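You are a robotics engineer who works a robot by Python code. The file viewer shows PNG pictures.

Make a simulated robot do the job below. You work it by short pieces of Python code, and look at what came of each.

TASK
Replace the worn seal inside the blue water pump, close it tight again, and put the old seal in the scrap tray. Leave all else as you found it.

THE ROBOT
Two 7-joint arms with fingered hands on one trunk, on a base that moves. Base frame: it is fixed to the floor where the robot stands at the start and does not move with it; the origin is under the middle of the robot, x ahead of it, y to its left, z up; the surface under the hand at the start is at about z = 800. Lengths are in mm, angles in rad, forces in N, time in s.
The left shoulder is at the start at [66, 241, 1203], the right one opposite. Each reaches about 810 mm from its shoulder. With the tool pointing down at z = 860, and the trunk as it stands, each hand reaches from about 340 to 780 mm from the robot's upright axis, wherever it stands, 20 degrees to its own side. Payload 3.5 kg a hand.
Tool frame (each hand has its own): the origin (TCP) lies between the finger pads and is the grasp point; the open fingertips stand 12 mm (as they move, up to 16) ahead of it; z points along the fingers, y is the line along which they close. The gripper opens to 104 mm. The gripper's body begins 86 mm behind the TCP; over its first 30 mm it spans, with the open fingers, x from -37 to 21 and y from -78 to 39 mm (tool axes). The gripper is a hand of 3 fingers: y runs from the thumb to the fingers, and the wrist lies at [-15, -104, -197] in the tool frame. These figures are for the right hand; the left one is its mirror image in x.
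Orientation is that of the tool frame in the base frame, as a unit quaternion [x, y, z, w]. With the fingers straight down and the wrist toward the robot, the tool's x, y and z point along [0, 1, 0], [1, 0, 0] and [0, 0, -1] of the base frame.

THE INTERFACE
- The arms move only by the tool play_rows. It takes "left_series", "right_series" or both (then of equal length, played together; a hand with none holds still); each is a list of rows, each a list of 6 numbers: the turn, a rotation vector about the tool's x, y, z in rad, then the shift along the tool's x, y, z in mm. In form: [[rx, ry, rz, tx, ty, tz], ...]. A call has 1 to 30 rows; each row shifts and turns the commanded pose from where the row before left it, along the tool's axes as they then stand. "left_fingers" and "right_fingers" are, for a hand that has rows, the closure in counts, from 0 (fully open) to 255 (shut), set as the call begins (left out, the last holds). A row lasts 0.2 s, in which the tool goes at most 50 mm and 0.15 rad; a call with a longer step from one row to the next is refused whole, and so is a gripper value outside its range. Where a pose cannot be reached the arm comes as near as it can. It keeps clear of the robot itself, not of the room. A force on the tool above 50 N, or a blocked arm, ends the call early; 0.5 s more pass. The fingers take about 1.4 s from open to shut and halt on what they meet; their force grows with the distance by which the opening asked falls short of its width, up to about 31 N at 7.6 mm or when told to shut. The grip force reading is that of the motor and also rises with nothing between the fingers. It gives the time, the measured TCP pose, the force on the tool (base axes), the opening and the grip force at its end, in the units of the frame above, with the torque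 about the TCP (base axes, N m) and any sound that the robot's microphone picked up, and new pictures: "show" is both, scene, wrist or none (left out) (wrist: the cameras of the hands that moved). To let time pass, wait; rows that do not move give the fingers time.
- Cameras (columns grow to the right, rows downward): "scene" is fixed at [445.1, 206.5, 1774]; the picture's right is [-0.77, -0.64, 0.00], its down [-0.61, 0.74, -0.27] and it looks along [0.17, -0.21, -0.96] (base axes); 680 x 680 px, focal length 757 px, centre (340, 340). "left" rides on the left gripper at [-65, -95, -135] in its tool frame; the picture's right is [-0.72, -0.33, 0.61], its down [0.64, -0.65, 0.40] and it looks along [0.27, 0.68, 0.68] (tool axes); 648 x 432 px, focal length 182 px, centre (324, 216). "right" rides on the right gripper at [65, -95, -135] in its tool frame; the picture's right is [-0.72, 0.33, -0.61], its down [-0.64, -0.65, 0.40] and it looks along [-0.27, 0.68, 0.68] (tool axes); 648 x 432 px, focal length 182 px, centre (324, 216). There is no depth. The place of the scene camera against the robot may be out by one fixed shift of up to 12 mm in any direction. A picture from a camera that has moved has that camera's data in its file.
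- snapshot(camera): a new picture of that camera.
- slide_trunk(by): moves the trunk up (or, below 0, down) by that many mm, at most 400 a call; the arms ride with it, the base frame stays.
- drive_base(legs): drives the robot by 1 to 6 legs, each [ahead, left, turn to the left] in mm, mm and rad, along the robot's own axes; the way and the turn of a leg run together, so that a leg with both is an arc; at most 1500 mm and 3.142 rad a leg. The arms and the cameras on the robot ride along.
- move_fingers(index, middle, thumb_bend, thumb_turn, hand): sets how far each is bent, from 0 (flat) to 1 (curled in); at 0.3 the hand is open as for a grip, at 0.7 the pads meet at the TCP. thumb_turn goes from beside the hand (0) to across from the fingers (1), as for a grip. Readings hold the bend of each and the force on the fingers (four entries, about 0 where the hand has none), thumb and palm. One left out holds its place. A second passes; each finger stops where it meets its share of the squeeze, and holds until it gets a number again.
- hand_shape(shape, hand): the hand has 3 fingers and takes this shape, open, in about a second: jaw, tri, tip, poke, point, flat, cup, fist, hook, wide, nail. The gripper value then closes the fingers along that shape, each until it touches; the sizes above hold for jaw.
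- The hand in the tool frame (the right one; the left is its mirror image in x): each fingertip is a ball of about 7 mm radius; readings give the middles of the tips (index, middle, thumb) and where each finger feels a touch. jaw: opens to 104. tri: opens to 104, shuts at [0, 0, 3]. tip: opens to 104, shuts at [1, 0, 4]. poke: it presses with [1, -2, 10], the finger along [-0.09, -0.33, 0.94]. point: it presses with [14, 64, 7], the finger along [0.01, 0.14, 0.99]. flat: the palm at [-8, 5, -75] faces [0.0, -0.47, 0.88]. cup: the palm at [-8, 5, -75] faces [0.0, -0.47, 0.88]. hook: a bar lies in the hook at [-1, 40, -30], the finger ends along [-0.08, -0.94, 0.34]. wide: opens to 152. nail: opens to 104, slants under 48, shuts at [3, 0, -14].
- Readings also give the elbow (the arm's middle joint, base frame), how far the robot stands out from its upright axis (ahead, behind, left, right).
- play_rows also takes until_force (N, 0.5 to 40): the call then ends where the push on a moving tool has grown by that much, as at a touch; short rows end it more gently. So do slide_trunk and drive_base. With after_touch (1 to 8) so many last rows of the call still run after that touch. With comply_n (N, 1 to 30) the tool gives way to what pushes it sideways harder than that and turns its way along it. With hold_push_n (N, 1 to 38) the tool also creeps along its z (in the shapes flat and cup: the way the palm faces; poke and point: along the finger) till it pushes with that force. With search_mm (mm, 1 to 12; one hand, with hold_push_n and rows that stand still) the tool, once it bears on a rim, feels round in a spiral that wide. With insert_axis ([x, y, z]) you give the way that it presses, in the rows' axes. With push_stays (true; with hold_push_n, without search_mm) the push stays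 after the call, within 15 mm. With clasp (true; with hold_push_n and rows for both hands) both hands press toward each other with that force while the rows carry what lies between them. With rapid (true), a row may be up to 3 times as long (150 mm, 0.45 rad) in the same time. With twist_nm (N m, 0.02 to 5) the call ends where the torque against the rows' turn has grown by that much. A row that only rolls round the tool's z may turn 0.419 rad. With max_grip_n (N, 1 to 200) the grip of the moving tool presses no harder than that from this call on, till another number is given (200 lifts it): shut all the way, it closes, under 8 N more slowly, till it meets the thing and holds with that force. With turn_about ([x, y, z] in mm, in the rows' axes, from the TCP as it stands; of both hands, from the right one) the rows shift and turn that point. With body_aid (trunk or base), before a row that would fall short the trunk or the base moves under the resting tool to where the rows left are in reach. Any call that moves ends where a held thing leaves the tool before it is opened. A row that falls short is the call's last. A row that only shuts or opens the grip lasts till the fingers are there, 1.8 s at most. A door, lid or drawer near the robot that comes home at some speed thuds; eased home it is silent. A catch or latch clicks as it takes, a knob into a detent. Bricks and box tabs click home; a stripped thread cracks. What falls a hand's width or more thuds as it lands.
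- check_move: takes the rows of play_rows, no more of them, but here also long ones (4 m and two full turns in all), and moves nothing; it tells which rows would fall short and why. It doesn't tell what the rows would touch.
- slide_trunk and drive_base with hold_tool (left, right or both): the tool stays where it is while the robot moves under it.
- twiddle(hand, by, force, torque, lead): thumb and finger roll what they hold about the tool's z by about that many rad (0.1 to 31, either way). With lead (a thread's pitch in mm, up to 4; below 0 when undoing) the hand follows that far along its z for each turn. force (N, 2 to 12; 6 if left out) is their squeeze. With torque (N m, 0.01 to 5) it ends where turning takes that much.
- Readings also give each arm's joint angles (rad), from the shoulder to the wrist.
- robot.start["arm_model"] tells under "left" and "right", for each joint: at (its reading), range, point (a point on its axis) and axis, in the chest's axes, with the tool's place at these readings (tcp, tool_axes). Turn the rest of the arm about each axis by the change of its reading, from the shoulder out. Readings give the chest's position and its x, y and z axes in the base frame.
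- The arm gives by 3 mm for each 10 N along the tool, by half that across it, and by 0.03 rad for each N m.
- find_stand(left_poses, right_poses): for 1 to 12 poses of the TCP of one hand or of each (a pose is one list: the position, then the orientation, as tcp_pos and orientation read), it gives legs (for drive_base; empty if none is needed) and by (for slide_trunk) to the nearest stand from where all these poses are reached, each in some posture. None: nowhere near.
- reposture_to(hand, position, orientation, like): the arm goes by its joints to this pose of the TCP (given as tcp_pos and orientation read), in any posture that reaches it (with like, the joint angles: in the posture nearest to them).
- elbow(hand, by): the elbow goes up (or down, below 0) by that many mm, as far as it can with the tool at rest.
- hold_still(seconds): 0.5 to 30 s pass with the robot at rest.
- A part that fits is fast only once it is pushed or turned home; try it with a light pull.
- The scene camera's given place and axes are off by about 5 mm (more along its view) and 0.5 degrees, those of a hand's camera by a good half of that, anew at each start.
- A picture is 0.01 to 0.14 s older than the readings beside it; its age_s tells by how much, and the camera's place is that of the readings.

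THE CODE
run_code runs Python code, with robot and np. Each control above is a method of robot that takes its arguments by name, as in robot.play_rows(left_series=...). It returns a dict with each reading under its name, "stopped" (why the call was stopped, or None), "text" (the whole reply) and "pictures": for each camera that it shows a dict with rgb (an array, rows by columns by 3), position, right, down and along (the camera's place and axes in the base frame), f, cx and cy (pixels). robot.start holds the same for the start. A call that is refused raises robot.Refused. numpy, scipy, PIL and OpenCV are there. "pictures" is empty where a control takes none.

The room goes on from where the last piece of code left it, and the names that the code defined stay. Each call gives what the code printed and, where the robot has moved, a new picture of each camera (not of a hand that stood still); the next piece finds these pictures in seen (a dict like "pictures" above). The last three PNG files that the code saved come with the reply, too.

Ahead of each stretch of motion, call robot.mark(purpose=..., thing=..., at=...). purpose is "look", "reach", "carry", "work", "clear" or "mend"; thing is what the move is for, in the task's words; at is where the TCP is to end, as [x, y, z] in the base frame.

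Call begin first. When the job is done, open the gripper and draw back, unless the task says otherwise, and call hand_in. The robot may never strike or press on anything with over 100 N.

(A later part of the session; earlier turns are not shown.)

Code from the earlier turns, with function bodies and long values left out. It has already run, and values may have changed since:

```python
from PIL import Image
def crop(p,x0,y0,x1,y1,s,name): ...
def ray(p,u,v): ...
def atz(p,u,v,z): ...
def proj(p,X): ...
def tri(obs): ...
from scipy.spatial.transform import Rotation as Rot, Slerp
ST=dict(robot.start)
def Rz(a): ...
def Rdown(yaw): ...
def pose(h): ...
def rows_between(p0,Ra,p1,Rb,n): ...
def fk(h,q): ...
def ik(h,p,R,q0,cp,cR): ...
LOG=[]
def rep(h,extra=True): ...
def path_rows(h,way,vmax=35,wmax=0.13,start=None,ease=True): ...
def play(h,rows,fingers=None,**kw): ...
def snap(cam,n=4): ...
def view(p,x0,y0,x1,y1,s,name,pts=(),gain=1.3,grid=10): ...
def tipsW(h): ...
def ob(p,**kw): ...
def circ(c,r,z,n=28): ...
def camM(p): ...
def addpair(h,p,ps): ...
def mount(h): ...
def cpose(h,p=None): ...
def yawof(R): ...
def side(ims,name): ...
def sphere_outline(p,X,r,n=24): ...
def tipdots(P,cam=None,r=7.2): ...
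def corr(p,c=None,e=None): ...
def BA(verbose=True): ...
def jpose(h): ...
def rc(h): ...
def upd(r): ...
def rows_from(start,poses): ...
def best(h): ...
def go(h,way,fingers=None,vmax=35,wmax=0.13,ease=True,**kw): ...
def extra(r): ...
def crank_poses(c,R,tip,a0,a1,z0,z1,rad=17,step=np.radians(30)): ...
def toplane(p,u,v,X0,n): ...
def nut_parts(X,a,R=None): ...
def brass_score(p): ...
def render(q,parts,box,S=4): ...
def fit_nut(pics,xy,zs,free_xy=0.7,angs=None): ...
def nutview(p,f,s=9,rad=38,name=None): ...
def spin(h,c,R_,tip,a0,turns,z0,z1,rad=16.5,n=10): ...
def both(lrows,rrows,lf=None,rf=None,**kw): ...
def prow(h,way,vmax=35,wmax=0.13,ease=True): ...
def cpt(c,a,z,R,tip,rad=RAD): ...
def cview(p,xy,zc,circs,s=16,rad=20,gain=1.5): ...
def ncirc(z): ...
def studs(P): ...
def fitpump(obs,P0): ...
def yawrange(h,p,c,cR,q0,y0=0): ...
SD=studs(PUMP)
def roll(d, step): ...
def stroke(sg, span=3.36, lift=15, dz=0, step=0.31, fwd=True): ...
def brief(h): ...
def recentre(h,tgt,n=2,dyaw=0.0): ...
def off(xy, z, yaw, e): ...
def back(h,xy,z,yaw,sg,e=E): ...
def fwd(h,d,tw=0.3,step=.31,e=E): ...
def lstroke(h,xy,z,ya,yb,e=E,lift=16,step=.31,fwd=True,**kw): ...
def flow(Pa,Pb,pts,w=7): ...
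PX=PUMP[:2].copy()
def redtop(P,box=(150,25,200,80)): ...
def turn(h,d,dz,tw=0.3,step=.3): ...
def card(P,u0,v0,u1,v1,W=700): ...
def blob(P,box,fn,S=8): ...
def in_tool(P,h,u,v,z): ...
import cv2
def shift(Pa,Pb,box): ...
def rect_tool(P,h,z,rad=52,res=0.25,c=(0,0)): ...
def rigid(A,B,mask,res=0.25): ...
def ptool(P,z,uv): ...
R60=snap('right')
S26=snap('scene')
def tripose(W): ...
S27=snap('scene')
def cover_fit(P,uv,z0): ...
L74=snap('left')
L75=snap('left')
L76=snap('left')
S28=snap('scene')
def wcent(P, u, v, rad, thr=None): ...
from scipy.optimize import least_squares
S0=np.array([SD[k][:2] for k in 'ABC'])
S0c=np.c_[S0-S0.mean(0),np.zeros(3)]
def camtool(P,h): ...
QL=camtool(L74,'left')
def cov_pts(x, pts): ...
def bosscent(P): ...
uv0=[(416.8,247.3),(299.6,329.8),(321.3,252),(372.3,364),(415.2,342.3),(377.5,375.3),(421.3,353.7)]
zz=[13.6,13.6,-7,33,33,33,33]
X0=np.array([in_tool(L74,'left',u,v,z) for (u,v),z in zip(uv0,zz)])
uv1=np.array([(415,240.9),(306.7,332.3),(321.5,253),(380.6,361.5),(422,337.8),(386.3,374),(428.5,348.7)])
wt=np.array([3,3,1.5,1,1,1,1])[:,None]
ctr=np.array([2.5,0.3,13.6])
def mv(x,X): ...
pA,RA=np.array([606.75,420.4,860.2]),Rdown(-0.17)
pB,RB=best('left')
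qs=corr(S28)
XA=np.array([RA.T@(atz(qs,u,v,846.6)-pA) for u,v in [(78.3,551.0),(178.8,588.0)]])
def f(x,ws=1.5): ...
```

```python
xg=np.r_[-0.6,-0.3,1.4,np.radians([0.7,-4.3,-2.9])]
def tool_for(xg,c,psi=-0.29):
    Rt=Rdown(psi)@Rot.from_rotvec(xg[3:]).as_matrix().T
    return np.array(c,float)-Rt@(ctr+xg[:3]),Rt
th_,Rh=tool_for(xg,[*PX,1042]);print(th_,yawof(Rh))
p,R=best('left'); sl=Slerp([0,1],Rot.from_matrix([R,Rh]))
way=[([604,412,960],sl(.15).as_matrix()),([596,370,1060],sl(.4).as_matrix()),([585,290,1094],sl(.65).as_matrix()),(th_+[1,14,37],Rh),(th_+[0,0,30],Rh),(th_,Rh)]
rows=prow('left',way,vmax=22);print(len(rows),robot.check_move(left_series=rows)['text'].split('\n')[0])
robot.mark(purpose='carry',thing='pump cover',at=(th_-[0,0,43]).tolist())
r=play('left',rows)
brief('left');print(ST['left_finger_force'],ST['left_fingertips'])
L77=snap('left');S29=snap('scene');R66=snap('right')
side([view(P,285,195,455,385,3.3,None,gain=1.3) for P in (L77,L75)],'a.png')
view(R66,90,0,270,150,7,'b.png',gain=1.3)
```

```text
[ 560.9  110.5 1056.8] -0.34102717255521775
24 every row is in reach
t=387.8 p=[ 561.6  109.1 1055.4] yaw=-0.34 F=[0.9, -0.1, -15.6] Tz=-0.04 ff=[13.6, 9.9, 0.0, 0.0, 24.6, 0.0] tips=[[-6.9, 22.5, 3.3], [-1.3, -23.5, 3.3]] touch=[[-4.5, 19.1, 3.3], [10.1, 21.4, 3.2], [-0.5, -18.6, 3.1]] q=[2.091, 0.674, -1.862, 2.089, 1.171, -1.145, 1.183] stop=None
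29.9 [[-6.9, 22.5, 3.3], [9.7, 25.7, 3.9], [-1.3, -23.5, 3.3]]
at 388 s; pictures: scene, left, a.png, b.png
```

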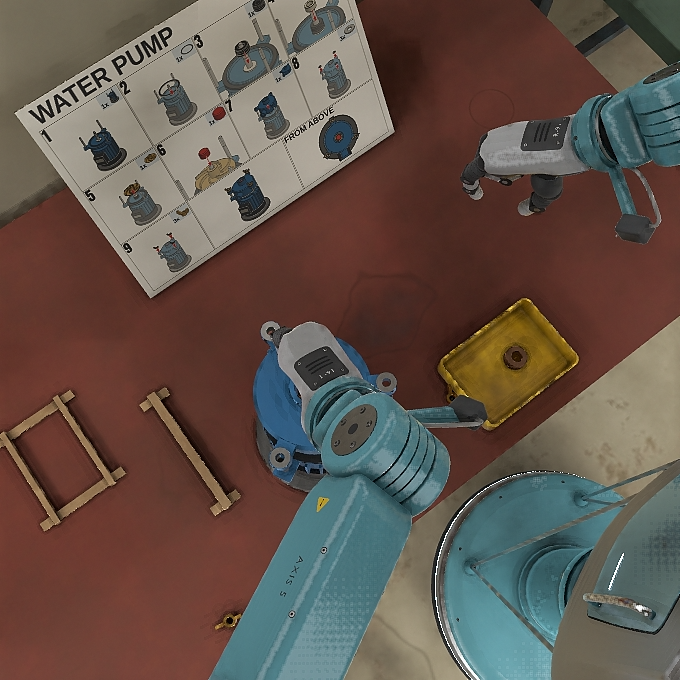

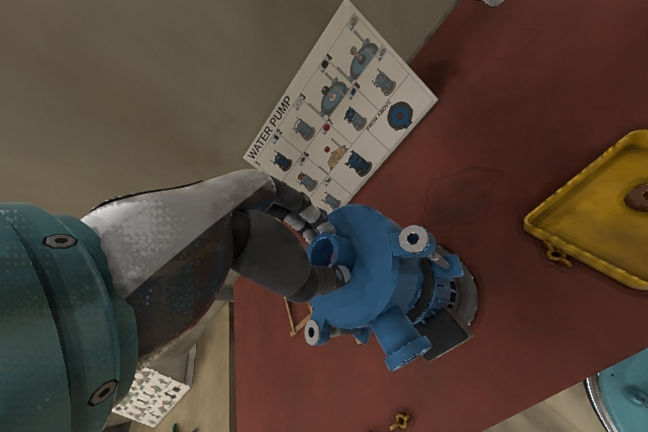

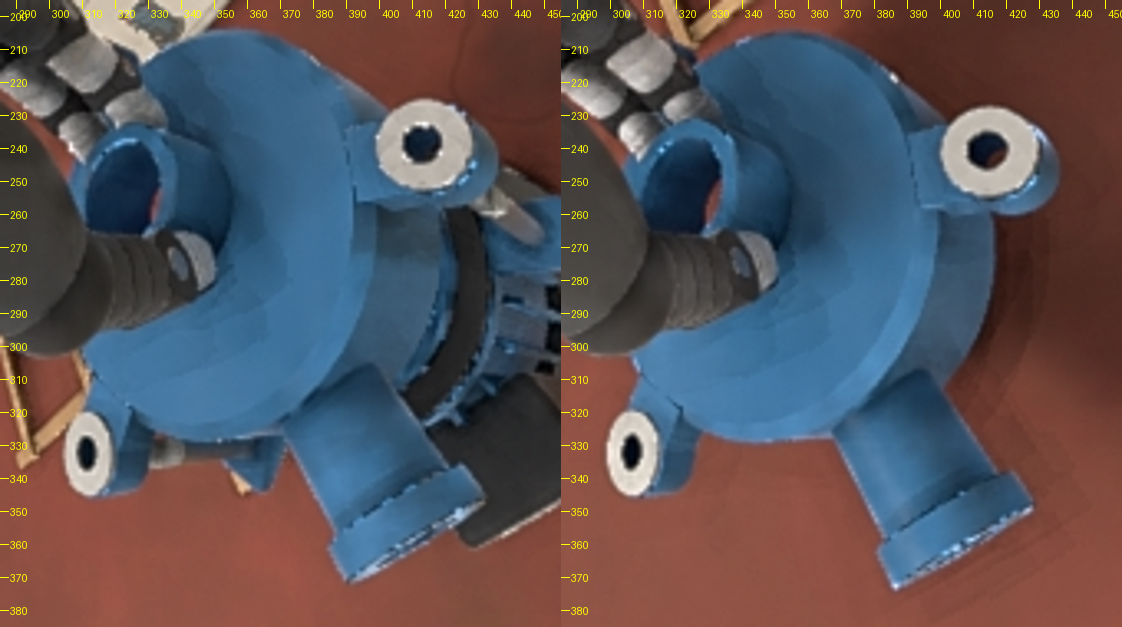

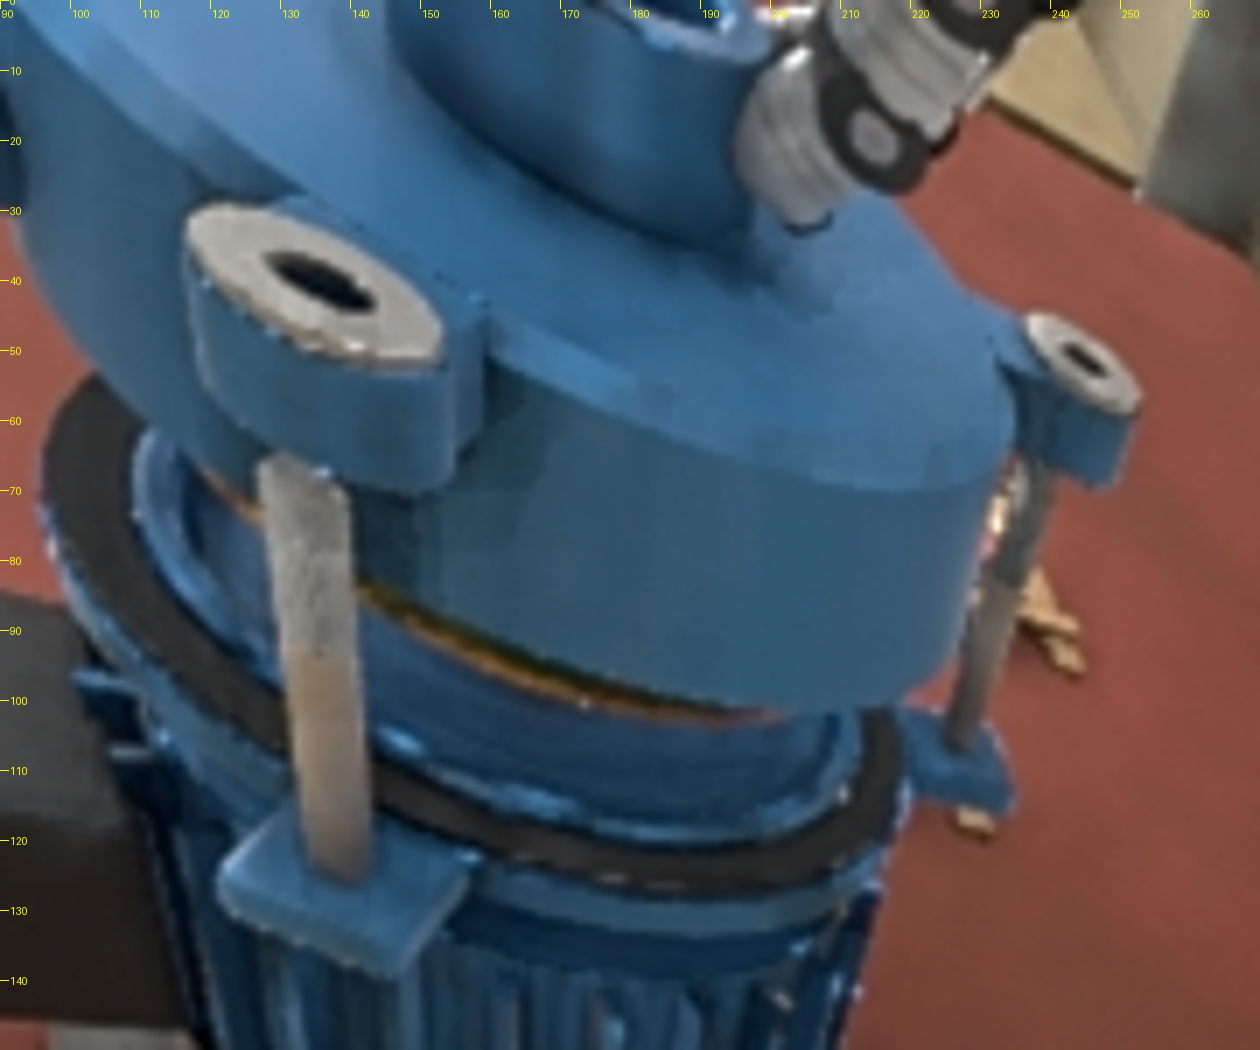

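```python
side([view(S29,u-14,v-14,u+14,v+14,14,None,gain=1.3) for u,v in [(269,331),(386,383),(280,458)]],'a.png')
side([view(S27,u-14,v-14,u+14,v+14,14,None,gain=1.3,pts=[proj(corr(S27),[*SD[k][:2],1016.4])]) for k,(u,v) in zip('ABC',[(275,341),(385,394),(283,462)])],'b.png')
print(shift(R60,R66,(110,100,225,190)))
q=corr(R60,e=np.zeros(6))
side([view(R60,115,55,160,135,7,None,gain=1.3,pts=[proj(q,[*SD['B'][:2],z]) for z in (1016.4,950)]),view(R60,215,55,255,125,8,None,gain=1.3,pts=[proj(q,[*SD['A'][:2],z]) for z in (1016.4,950)]),view(L77,400,220,460,285,9,None,gain=1.3)],'c.png')
print(wcent(L77,414,238,22),wcent(L77,312,333,18),wcent(R66,135,40,22),wcent(R66,245,52,11))
```

```text
([-0.58, -0.06], 0.903)
(array([413.6, 238.9]), array([27.2, 29.3, 79.2])) (array([311.7, 332.7]), array([ 14.4,  25.8, 176.8])) (array([134.9,  40.7]), array([ 15.4,  40.5, 116.6])) (array([244.8,  51.6]), array([  7. ,  21.5, 128.9]))
at 388 s; pictures: a.png, b.png, c.png
```

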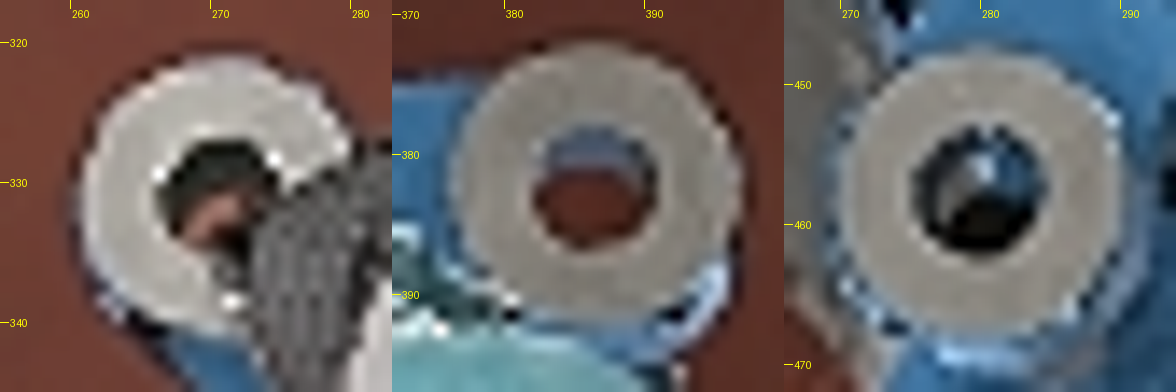

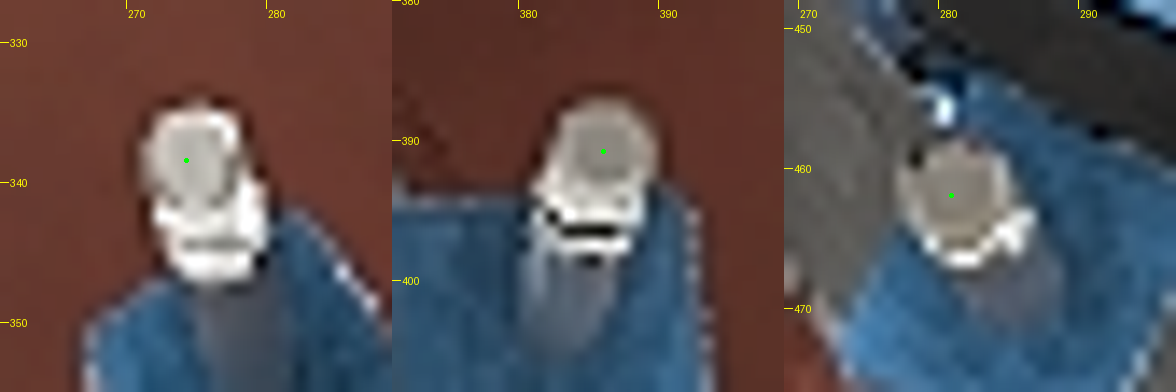

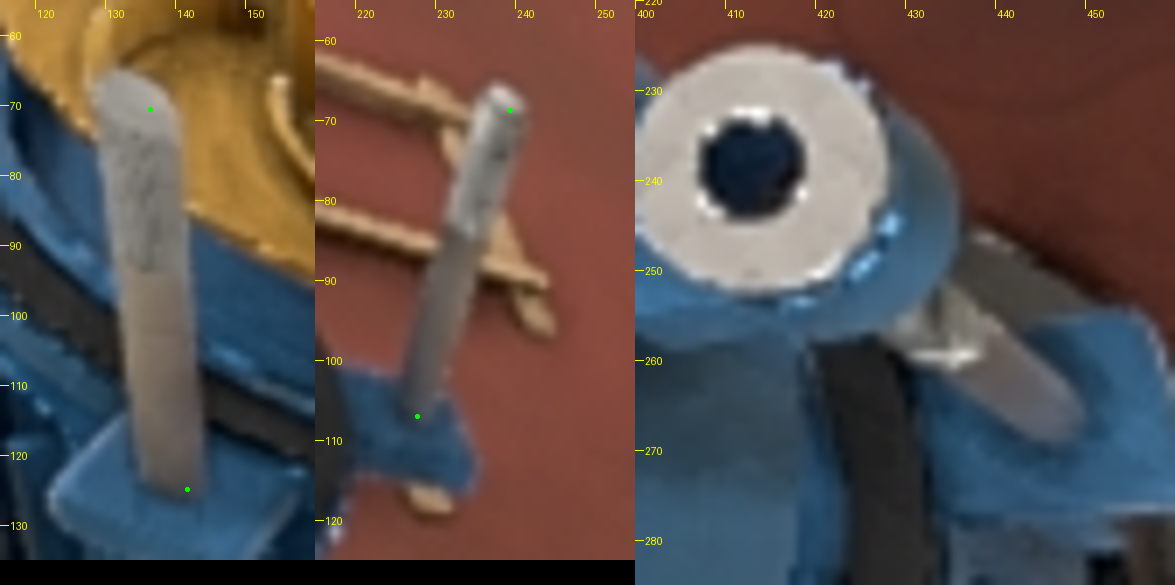

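```python
qs=corr(S27);qr=corr(R60,e=np.zeros(6))
offS=np.array([(0.5,0.3),(0,-0.1),(0.3,0.1)]);offR=np.array([(-0.9,-1.2),(-2.2,-2.1)])
def fitcov(sc,rg,shR):
    def f(x):
        W=np.r_[S0.mean(0),1040]+x[:3]+S0c@Rot.from_rotvec(x[3:]).as_matrix().T
        return np.r_[(proj(qs,W)+offS-sc).ravel(),(proj(qr,W[:2])+offR+shR-rg).ravel()*0.7]
    s=least_squares(f,np.zeros(6));x=s.x;W=np.r_[S0.mean(0),1040]+x[:3]+S0c@Rot.from_rotvec(x[3:]).as_matrix().T
    print('centre off',x[:2].round(2).tolist(),'z',round(1040+x[2],1),'rot deg',np.degrees(x[3:]).round(2).tolist(),'res',np.round(s.fun,1).tolist());print(np.c_[W[:,:2]-S0,W[:,2]])
    return x
xw=fitcov(np.array([(270.6,331.2),(386.5,382.3),(280.0,457.6)]),np.array([(244.7,51.3),(135.5,40.3)]),np.array([-0.58,-0.06]))
side([view(L77,300,222,350,275,11,None,gain=1.3),view(L77,378,328,440,378,11,None,gain=1.3)],'a.png')
```

```text
centre off [1.94, -0.94] z 1040.2 rot deg [-1.95, 0.94, 0.83] res [0.6, 0.0, 0.0, -0.0, -0.3, 0.4, -0.1, -0.2, 0.5, -0.0]
[[   2.2    0.1 1039.8]
 [   2.7   -1.7 1042.9]
 [   0.9   -1.2 1038.1]]
at 388 s; pictures: a.png
```

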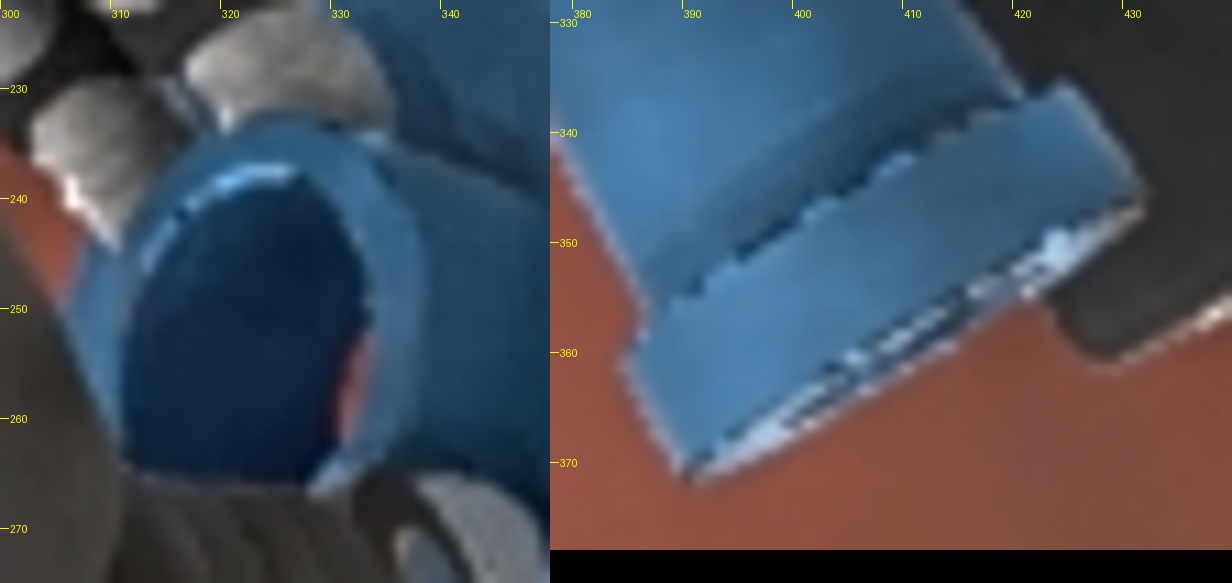

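```python
def fitL(uv):
    s=least_squares(lambda x:((proj(QL,mv(x,X0))-uv)*wt).ravel(),np.zeros(6));x=s.x
    print('in hand',x[:3].round(2).tolist(),np.degrees(x[3:]).round(2).tolist(),np.abs(s.fun).max().round(1))
    p,R=best('left');Rw=R@Rot.from_rotvec(x[3:]).as_matrix()@Rdown(-0.29).T
    print('world centre',p+R@(ctr+x[:3])-np.r_[PX,0],'rot',np.degrees(Rot.from_matrix(Rw).as_rotvec()).round(2).tolist());return x
xl=fitL(np.array([(413.3,238.8),(311.7,332.7),(322.2,254),(384.3,360),(424.8,335.5),(390.3,372),(432.3,346)]))
```

```text
in hand [-0.71, -0.26, 3.34] [0.93, -7.8, -3.75] 1.2
world centre [   0.9   -1.4 1038.7] rot [-3.33, 1.08, 0.84]
at 388 s; pictures: none, as the robot has not moved
```

```python
p,R=best('left'); cw=p+R@(ctr+xl[:3])
dR=Rot.from_rotvec(np.radians([0.4,-0.4,-0.83])).as_matrix()
R2=dR@R; p2=cw+[-1.5,1.25,0]-dR@(cw-p)
rows=rows_from((p,R),[(p2+[0,0,-1],R2),(p2+[0,0,-3],R2)]+[(p2+[0,0,-d],R2) for d in (6,9,12,15,18,21,24,26.5)])
r=play('left',rows,until_force=4)
brief('left')
L78=snap('left');S30=snap('scene');R67=snap('right')
side([view(S30,u-14,v-14,u+14,v+14,14,None,gain=1.3) for u,v in [(274,338),(386,390),(281,461)]],'a.png')
side([view(R67,90,20,270,150,5,None,gain=1.3),view(L78,285,195,455,385,3.4,None,gain=1.3)],'b.png')
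```

```text
t=389.5 p=[ 559.   110.5 1046.9] yaw=-0.35 F=[-0.9, 0.2, -14.0] Tz=-0.07 ff=[14.4, 9.9, 0.1, 0.0, 25.7, 0.0] tips=[[-7.0, 22.2, 2.8], [-1.3, -23.5, 3.3]] touch=[[-4.4, 18.1, 4.6], [10.3, 19.6, 2.6], [-0.4, -18.8, 3.0]] q=[2.075, 0.679, -1.878, 2.107, 1.133, -1.136, 1.194] stop=stopped in row 6 (left hand): the force on the tool changed by as much as was asked; the commanded pose now lies on the row's line, as far along as the tool got
    ["stopped in row 6 (left hand): the force on the tool changed by as much as was asked; the commanded pose now lies on the row's line, as far along as the tool got"]
at 390 s; pictures: scene, left, a.png, b.png
```

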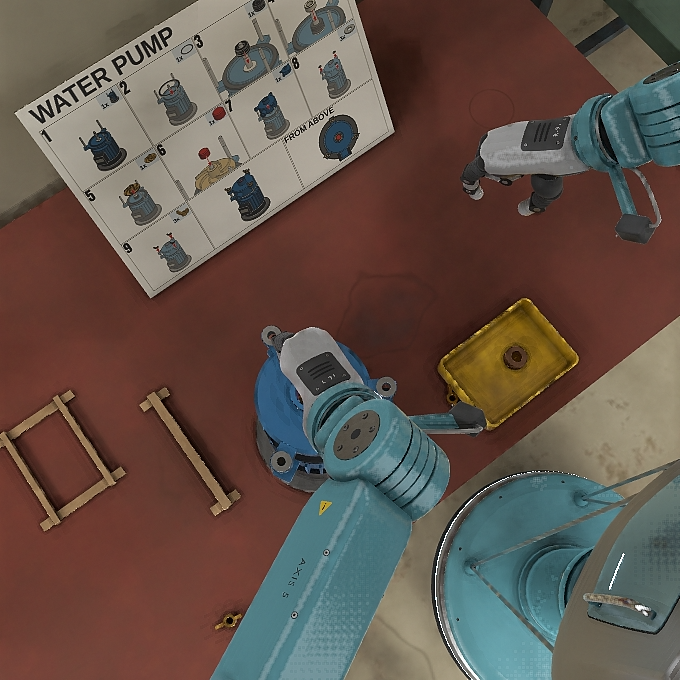

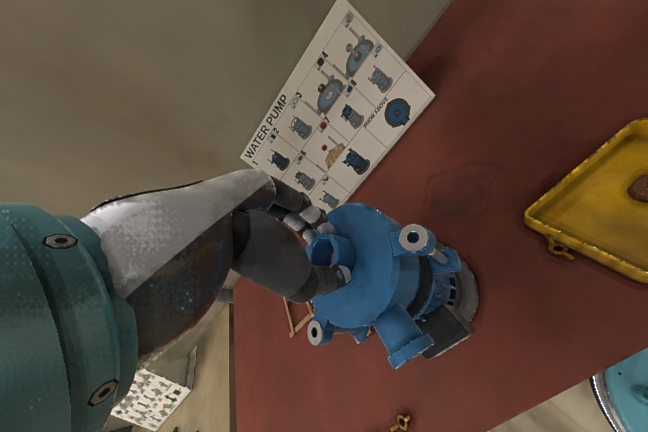

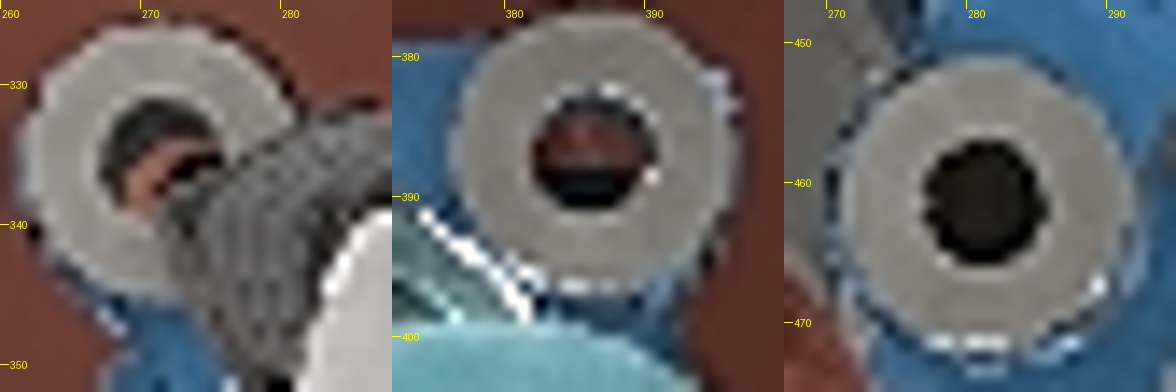

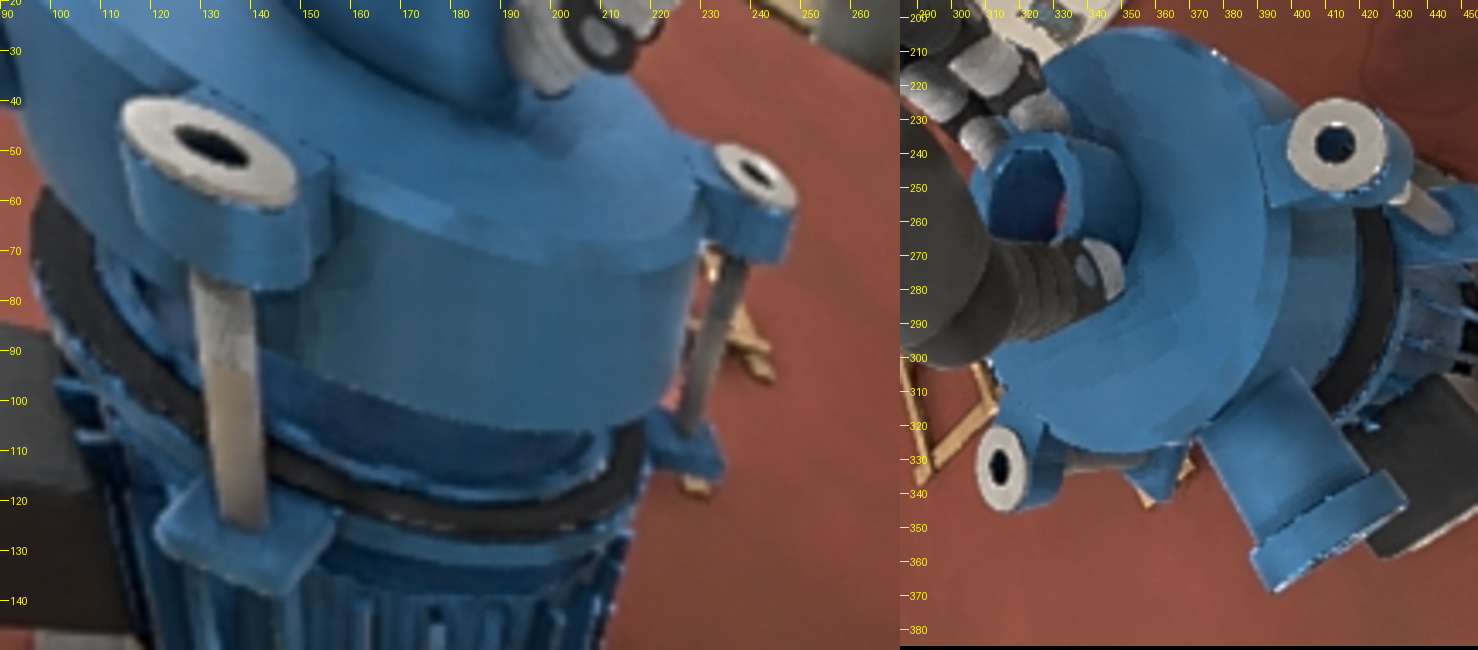

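```python
shR=np.array(shift(R60,R67,(110,112,225,190))[0]);print(shR)
print(wcent(R67,132,49,22),wcent(R67,241,55,11),wcent(L78,413,238,22),wcent(L78,314,333,18))
side([view(R67,110,32,160,85,11,None,gain=1.3),view(R67,225,42,255,80,15,None,gain=1.3)],'a.png')
side([view(L78,300,222,350,275,11,None,gain=1.3),view(L78,378,328,440,378,11,None,gain=1.3)],'b.png')
xw=fitcov(np.array([(271.4,335.3),(386.3,386.8),(281.3,461.4)]),np.array([(241.1,54.7),(132.4,49.6)]),shR)
print(ST['left_ft_torque'],[l['left_ft_torque'] for l in LOG[-3:]])
```

```text
[-0.5 -0.1]
(array([132.1,  50.2]), array([ 15.5,  39.3, 115.2])) (array([241.4,  55.2]), array([  7.4,  19.2, 127.1])) (array([413.8, 237.6]), array([27.5, 29.9, 80.1])) (array([314.8, 333. ]), array([ 14.6,  25.3, 175.1]))
centre off [0.43, 0.66] z 1028.4 rot deg [-7.22, -1.81, 0.63] res [0.5, -0.1, -0.2, 0.2, 0.0, 0.4, 0.2, -0.1, 0.5, -0.1]
[[   0.6    1.7 1033.2]
 [   0.9    0.4 1033.3]
 [  -0.2   -0.2 1018.8]]
[-0.11, -0.06, -0.07] [[-0.04, -0.03, 0.01], [-0.04, 0.0, -0.04], [-0.11, -0.06, -0.07]]
at 390 s; pictures: a.png, b.png
```

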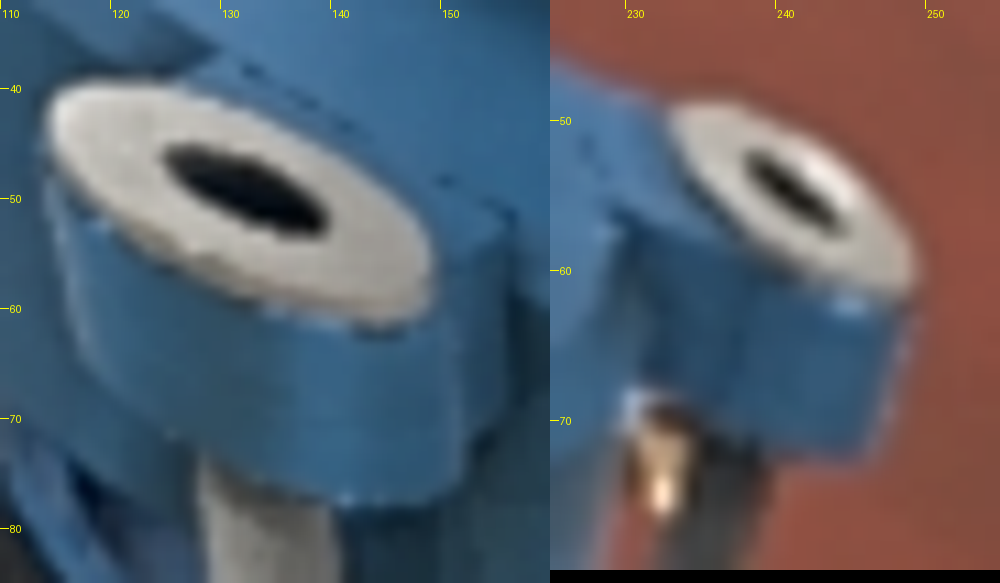

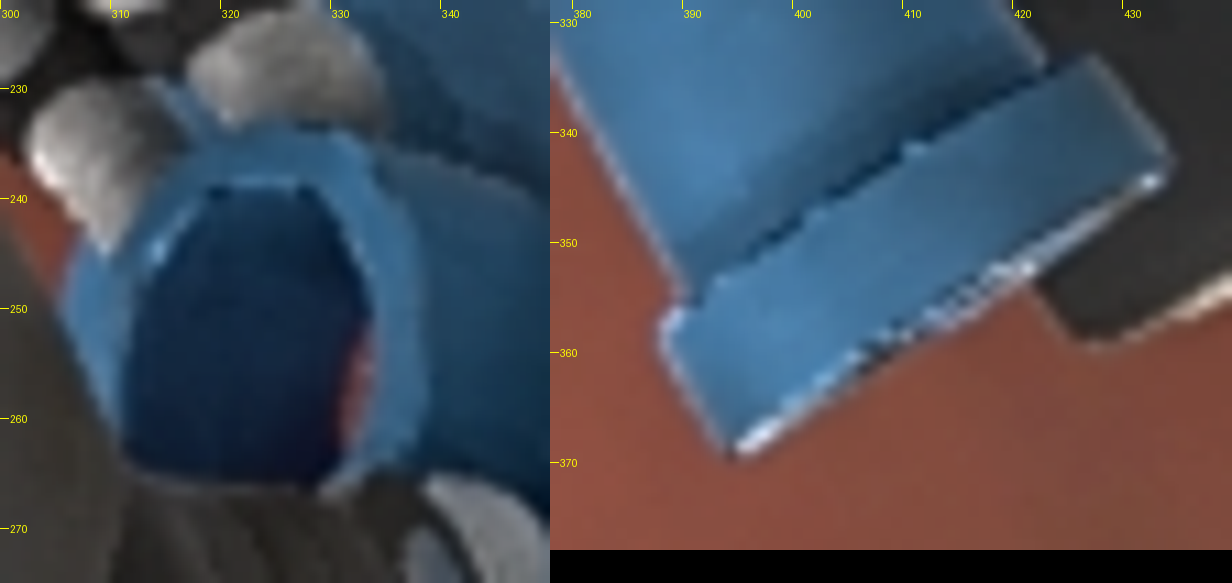

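```python
def joint(sc,rg,shR,uvL,th=16.5):
    xl=fitL(uvL);p,R=best('left');Rw=Rot.from_matrix(R@Rot.from_rotvec(xl[3:]).as_matrix()@Rdown(-0.29).T).as_rotvec()
    def f(x):
        W=np.r_[S0.mean(0),1030]+x[:3]+S0c@Rot.from_rotvec(x[3:]).as_matrix().T
        return np.r_[(proj(qs,W)+offS-sc).ravel()/0.3,(proj(qr,W[:2])+offR+shR-rg).ravel()/0.4,np.degrees(x[3:]-Rw)/[0.6,0.6,0.6]]
    s=least_squares(f,np.zeros(6));x=s.x;Rm=Rot.from_rotvec(x[3:]).as_matrix();W=np.r_[S0.mean(0),1030]+x[:3]+S0c@Rm.T
    print('centre off',x[:2].round(2).tolist(),'z',round(1030+x[2],1),'rot deg',np.degrees(x[3:]).round(2).tolist(),'res',np.round(s.fun,1).tolist())
    print('top',np.c_[W[:,:2]-S0,W[:,2]].round(1).tolist());Wb=W+Rm@[0,0,-th];print('bottom',np.c_[Wb[:,:2]-S0,Wb[:,2]].round(1).tolist())
    return x
xw=joint(np.array([(271.4,335.3),(386.3,386.8),(281.3,461.4)]),np.array([(241.2,54.8),(132.4,49.6)]),shR,np.array([(413.5,237.5),(314.8,333),(322.3,254.5),(387.7,357.5),(427.2,333),(394,369.7),(434.7,343.3)]))
```

```text
in hand [-1.2, -0.53, 3.14] [-0.91, -9.29, -4.42] 1.2
world centre [  -2.    -0.3 1030.3] rot [-4.88, -0.55, 0.74]
centre off [0.22, 0.7] z 1030.0 rot deg [-4.88, -1.03, 0.74] res [2.0, 0.2, -0.0, 0.1, -0.8, 1.4, 0.1, -0.1, 1.8, -0.4, 0.0, -0.8, 0.0]
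top [[0.5, 1.8, 1033.0], [0.9, 0.2, 1033.5], [-0.6, 0.2, 1023.6]]
bottom [[0.8, 0.4, 1016.5], [1.2, -1.2, 1017.0], [-0.3, -1.2, 1007.1]]
at 390 s; pictures: none, as the robot has not moved
```

```python
p,R=best('left'); cw=np.r_[PX,1026.0]
def about(p,R,c,rv,d):
    dR=Rot.from_rotvec(np.radians(rv)).as_matrix(); return c+np.array(d,float)+dR@(p-c),dR@R
ps=[about(p,R,cw,[0,0,-0.3],[-0.2,0,1.5]),about(p,R,cw,[1,0.3,-0.7],[-0.6,0.3,2.2])]+[about(p,R,cw,[2,0.5,-0.7],[-0.6,0.3,-d]) for d in (-1.5,0.5,2.5,4.5,7,9.5)]
r=play('left',rows_from((p,R),ps),until_force=5)
brief('left');print(ST['left_ft_torque'])
L79=snap('left');S31=snap('scene');R68=snap('right')
side([view(S31,u-14,v-14,u+14,v+14,14,None,gain=1.3) for u,v in [(274,338),(386,390),(281,461)]],'a.png')
side([view(R68,90,20,270,150,5,None,gain=1.3),view(L79,285,195,455,385,3.4,None,gain=1.3)],'b.png')
```

```text
t=391.8 p=[ 558.9  109.7 1037.8] yaw=-0.37 F=[0.9, -0.3, -14.9] Tz=-0.11 ff=[15.0, 10.3, 0.0, 0.0, 24.2, 0.1] tips=[[-8.7, 22.0, 3.2], [-1.3, -23.5, 3.3]] touch=[[-6.0, 18.7, 3.7], [10.1, 20.7, 2.7], [-2.1, -17.8, 4.1]] q=[2.063, 0.654, -1.887, 2.096, 1.129, -1.15, 1.182] stop=None
[-0.06, -0.07, -0.11]
at 392 s; pictures: scene, left, a.png, b.png
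```

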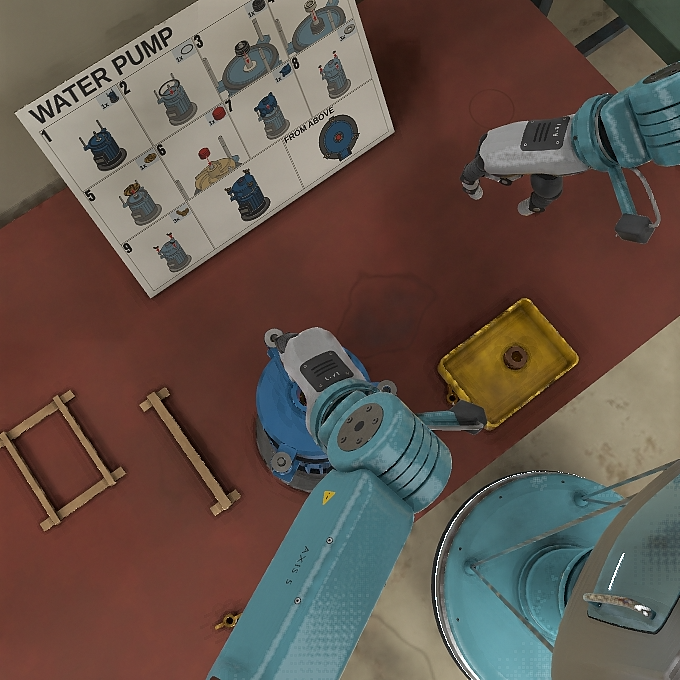

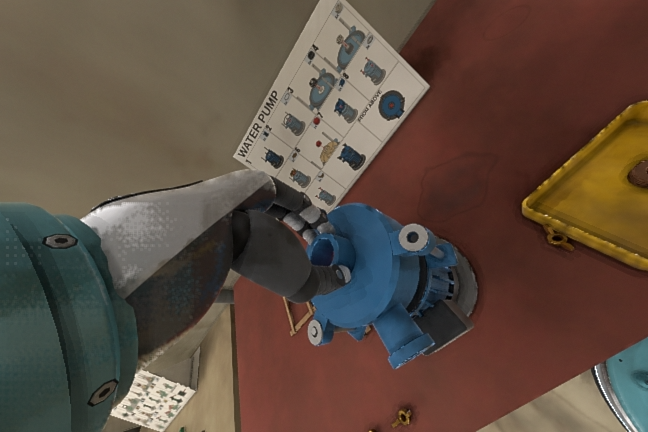

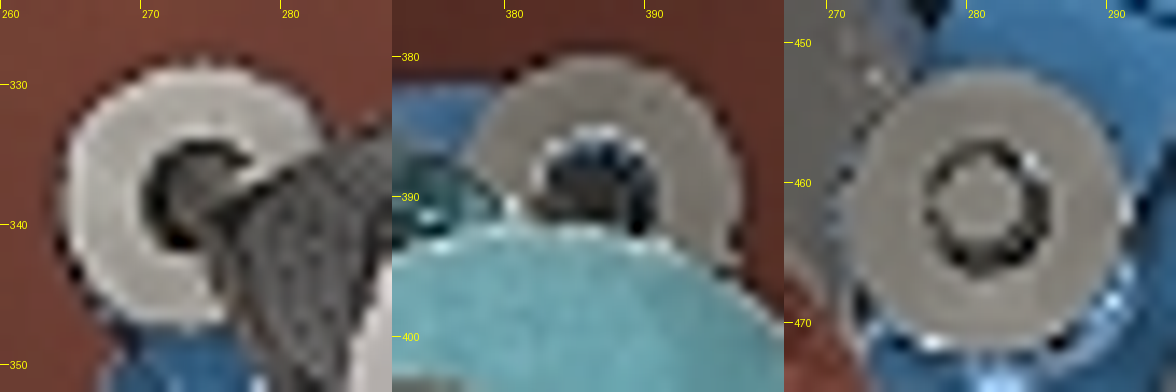

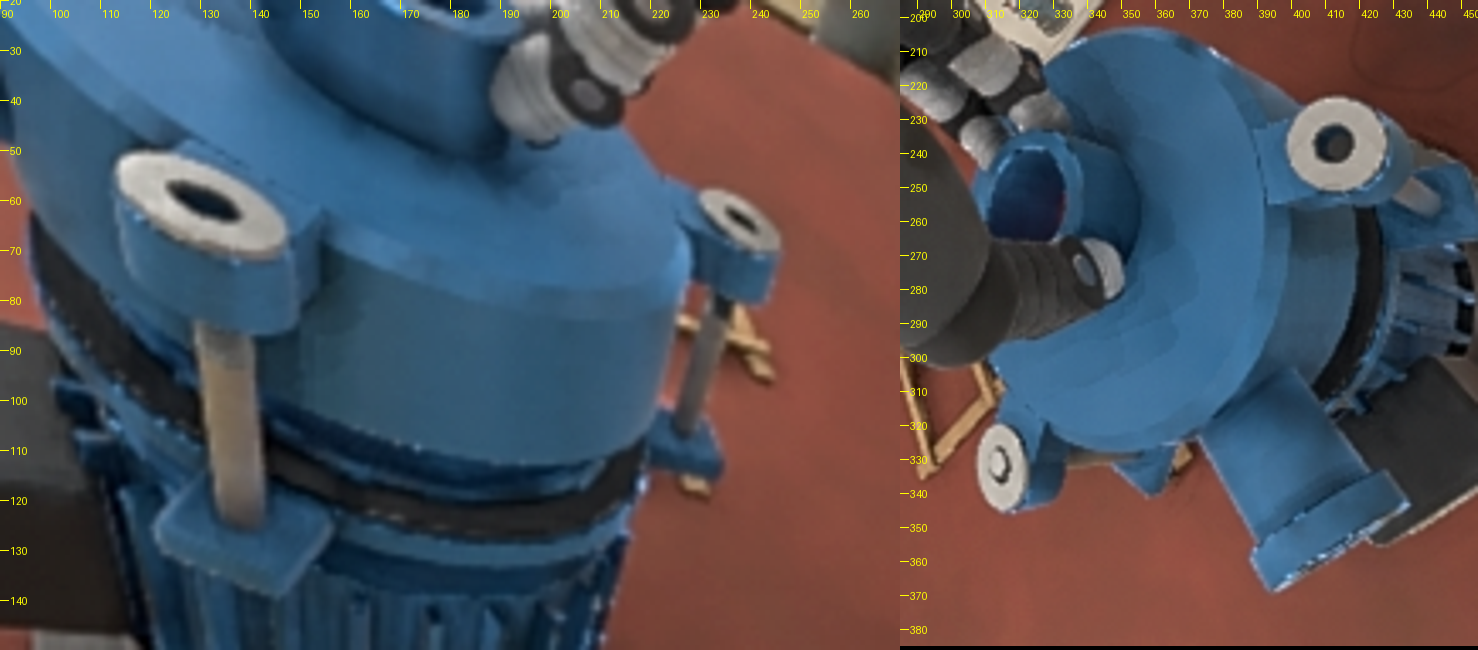

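```python
p,R=best('left'); cw=np.r_[PX,1016.0]
ps=[about(p,R,cw,[0.2*i,0,0],[0.05*i,0,-d]) for i,d in enumerate((2,4.5,7,9.5,11.5),1)]
r=play('left',rows_from((p,R),ps),until_force=6)
brief('left');print(ST['left_ft_torque'])
L80=snap('left');S32=snap('scene');R69=snap('right')
side([view(R69,90,20,270,150,5,None,gain=1.3),view(L80,285,195,455,385,3.4,None,gain=1.3)],'b.png')
```

```text
t=393.1 p=[ 559.2  109.7 1025. ] yaw=-0.37 F=[-0.7, -2.9, -13.8] Tz=-0.23 ff=[19.1, 9.8, 0.1, 0.0, 25.4, 0.1] tips=[[-5.5, 22.4, 3.3], [-1.3, -23.5, 3.3]] touch=[[-3.4, 19.1, 4.0], [11.3, 21.4, 2.3], [-0.5, -18.3, 2.5]] q=[2.039, 0.642, -1.901, 2.096, 1.089, -1.154, 1.196] stop=None
[-0.15, -0.09, -0.23]
at 393 s; pictures: scene, left, b.png
```

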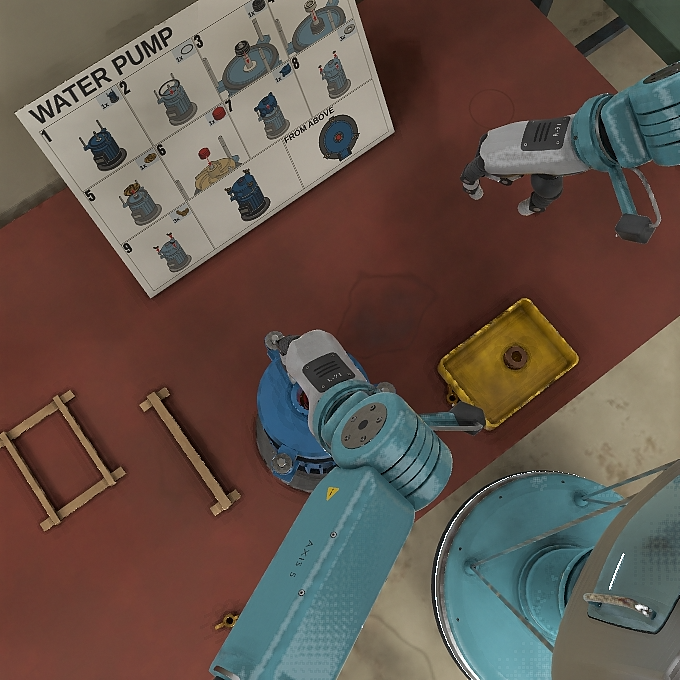

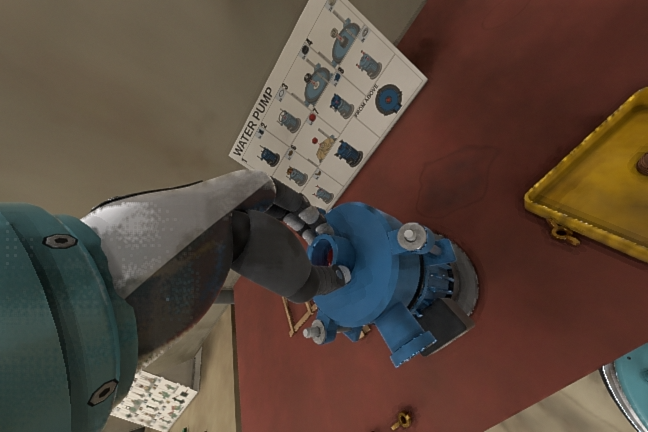

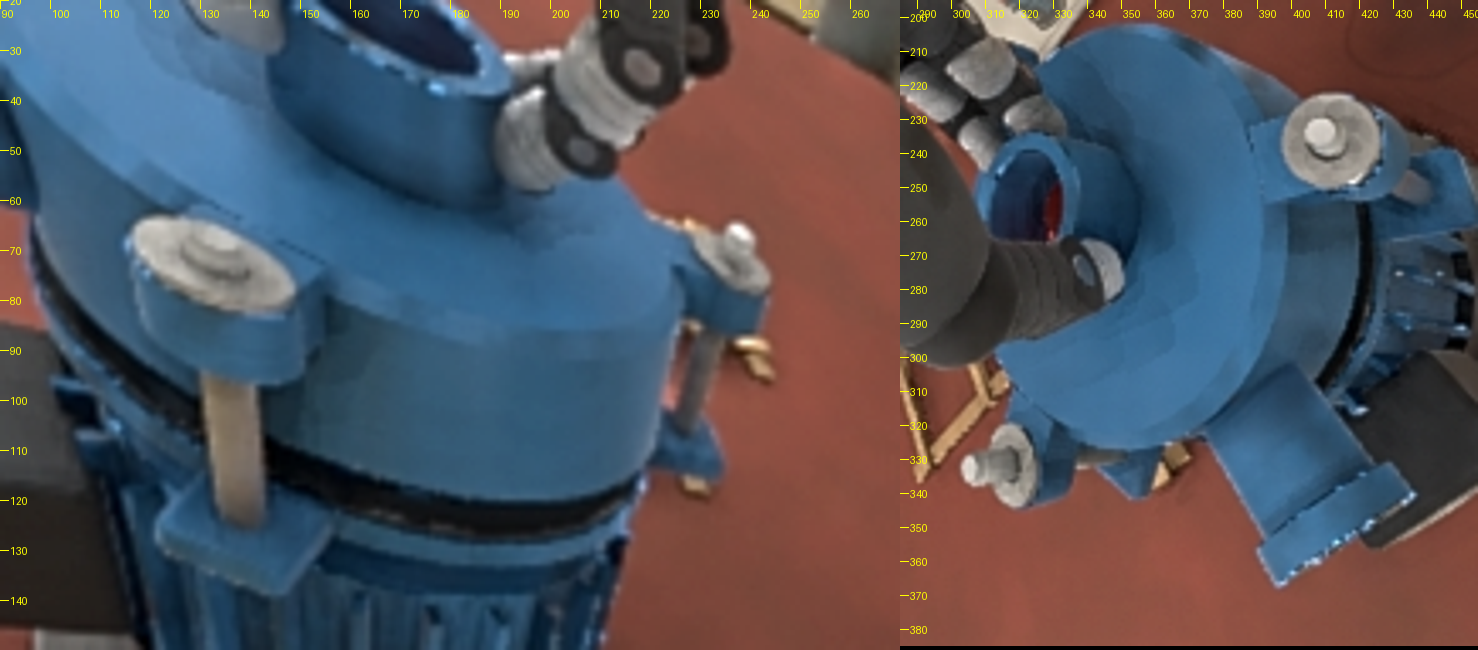

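```python
p,R=best('left'); cw=np.r_[PX,1008.0]
ps=[about(p,R,cw,[0.1*i,0,-min(1.2,0.4*i)],[0,-min(0.6,0.3*i),-d]) for i,d in enumerate((2,4,6,8,10,12,14,16,18),1)]
r=play('left',rows_from((p,R),ps),until_force=15)
brief('left');print(ST['left_ft_torque'])
L81=snap('left');S33=snap('scene');R70=snap('right')
side([view(R70,90,20,270,150,5,None,gain=1.3),view(L81,285,195,455,385,3.4,None,gain=1.3)],'b.png')
```

```text
t=395.6 p=[ 558.9  107.4 1016.5] yaw=-0.39 F=[0.3, -2.9, -9.6] Tz=-0.1 ff=[17.5, 10.9, 0.0, 0.0, 25.3, 0.1] tips=[[-4.9, 22.1, 2.6], [-0.2, -23.0, 3.0]] touch=[[-3.3, 19.7, 4.4], [10.8, 21.0, 3.0], [0.4, -18.3, 2.8]] q=[2.019, 0.625, -1.906, 2.086, 1.075, -1.157, 1.18] stop=stopped in row 9 (left hand): the force on the tool changed by as much as was asked; the commanded pose now lies on the row's line, as far along as the tool got
    ["stopped in row 9 (left hand): the force on the tool changed by as much as was asked; the commanded pose now lies on the row's line, as far along as the tool got"]
[-0.03, -0.02, -0.1]
at 396 s; pictures: scene, left, b.png
```

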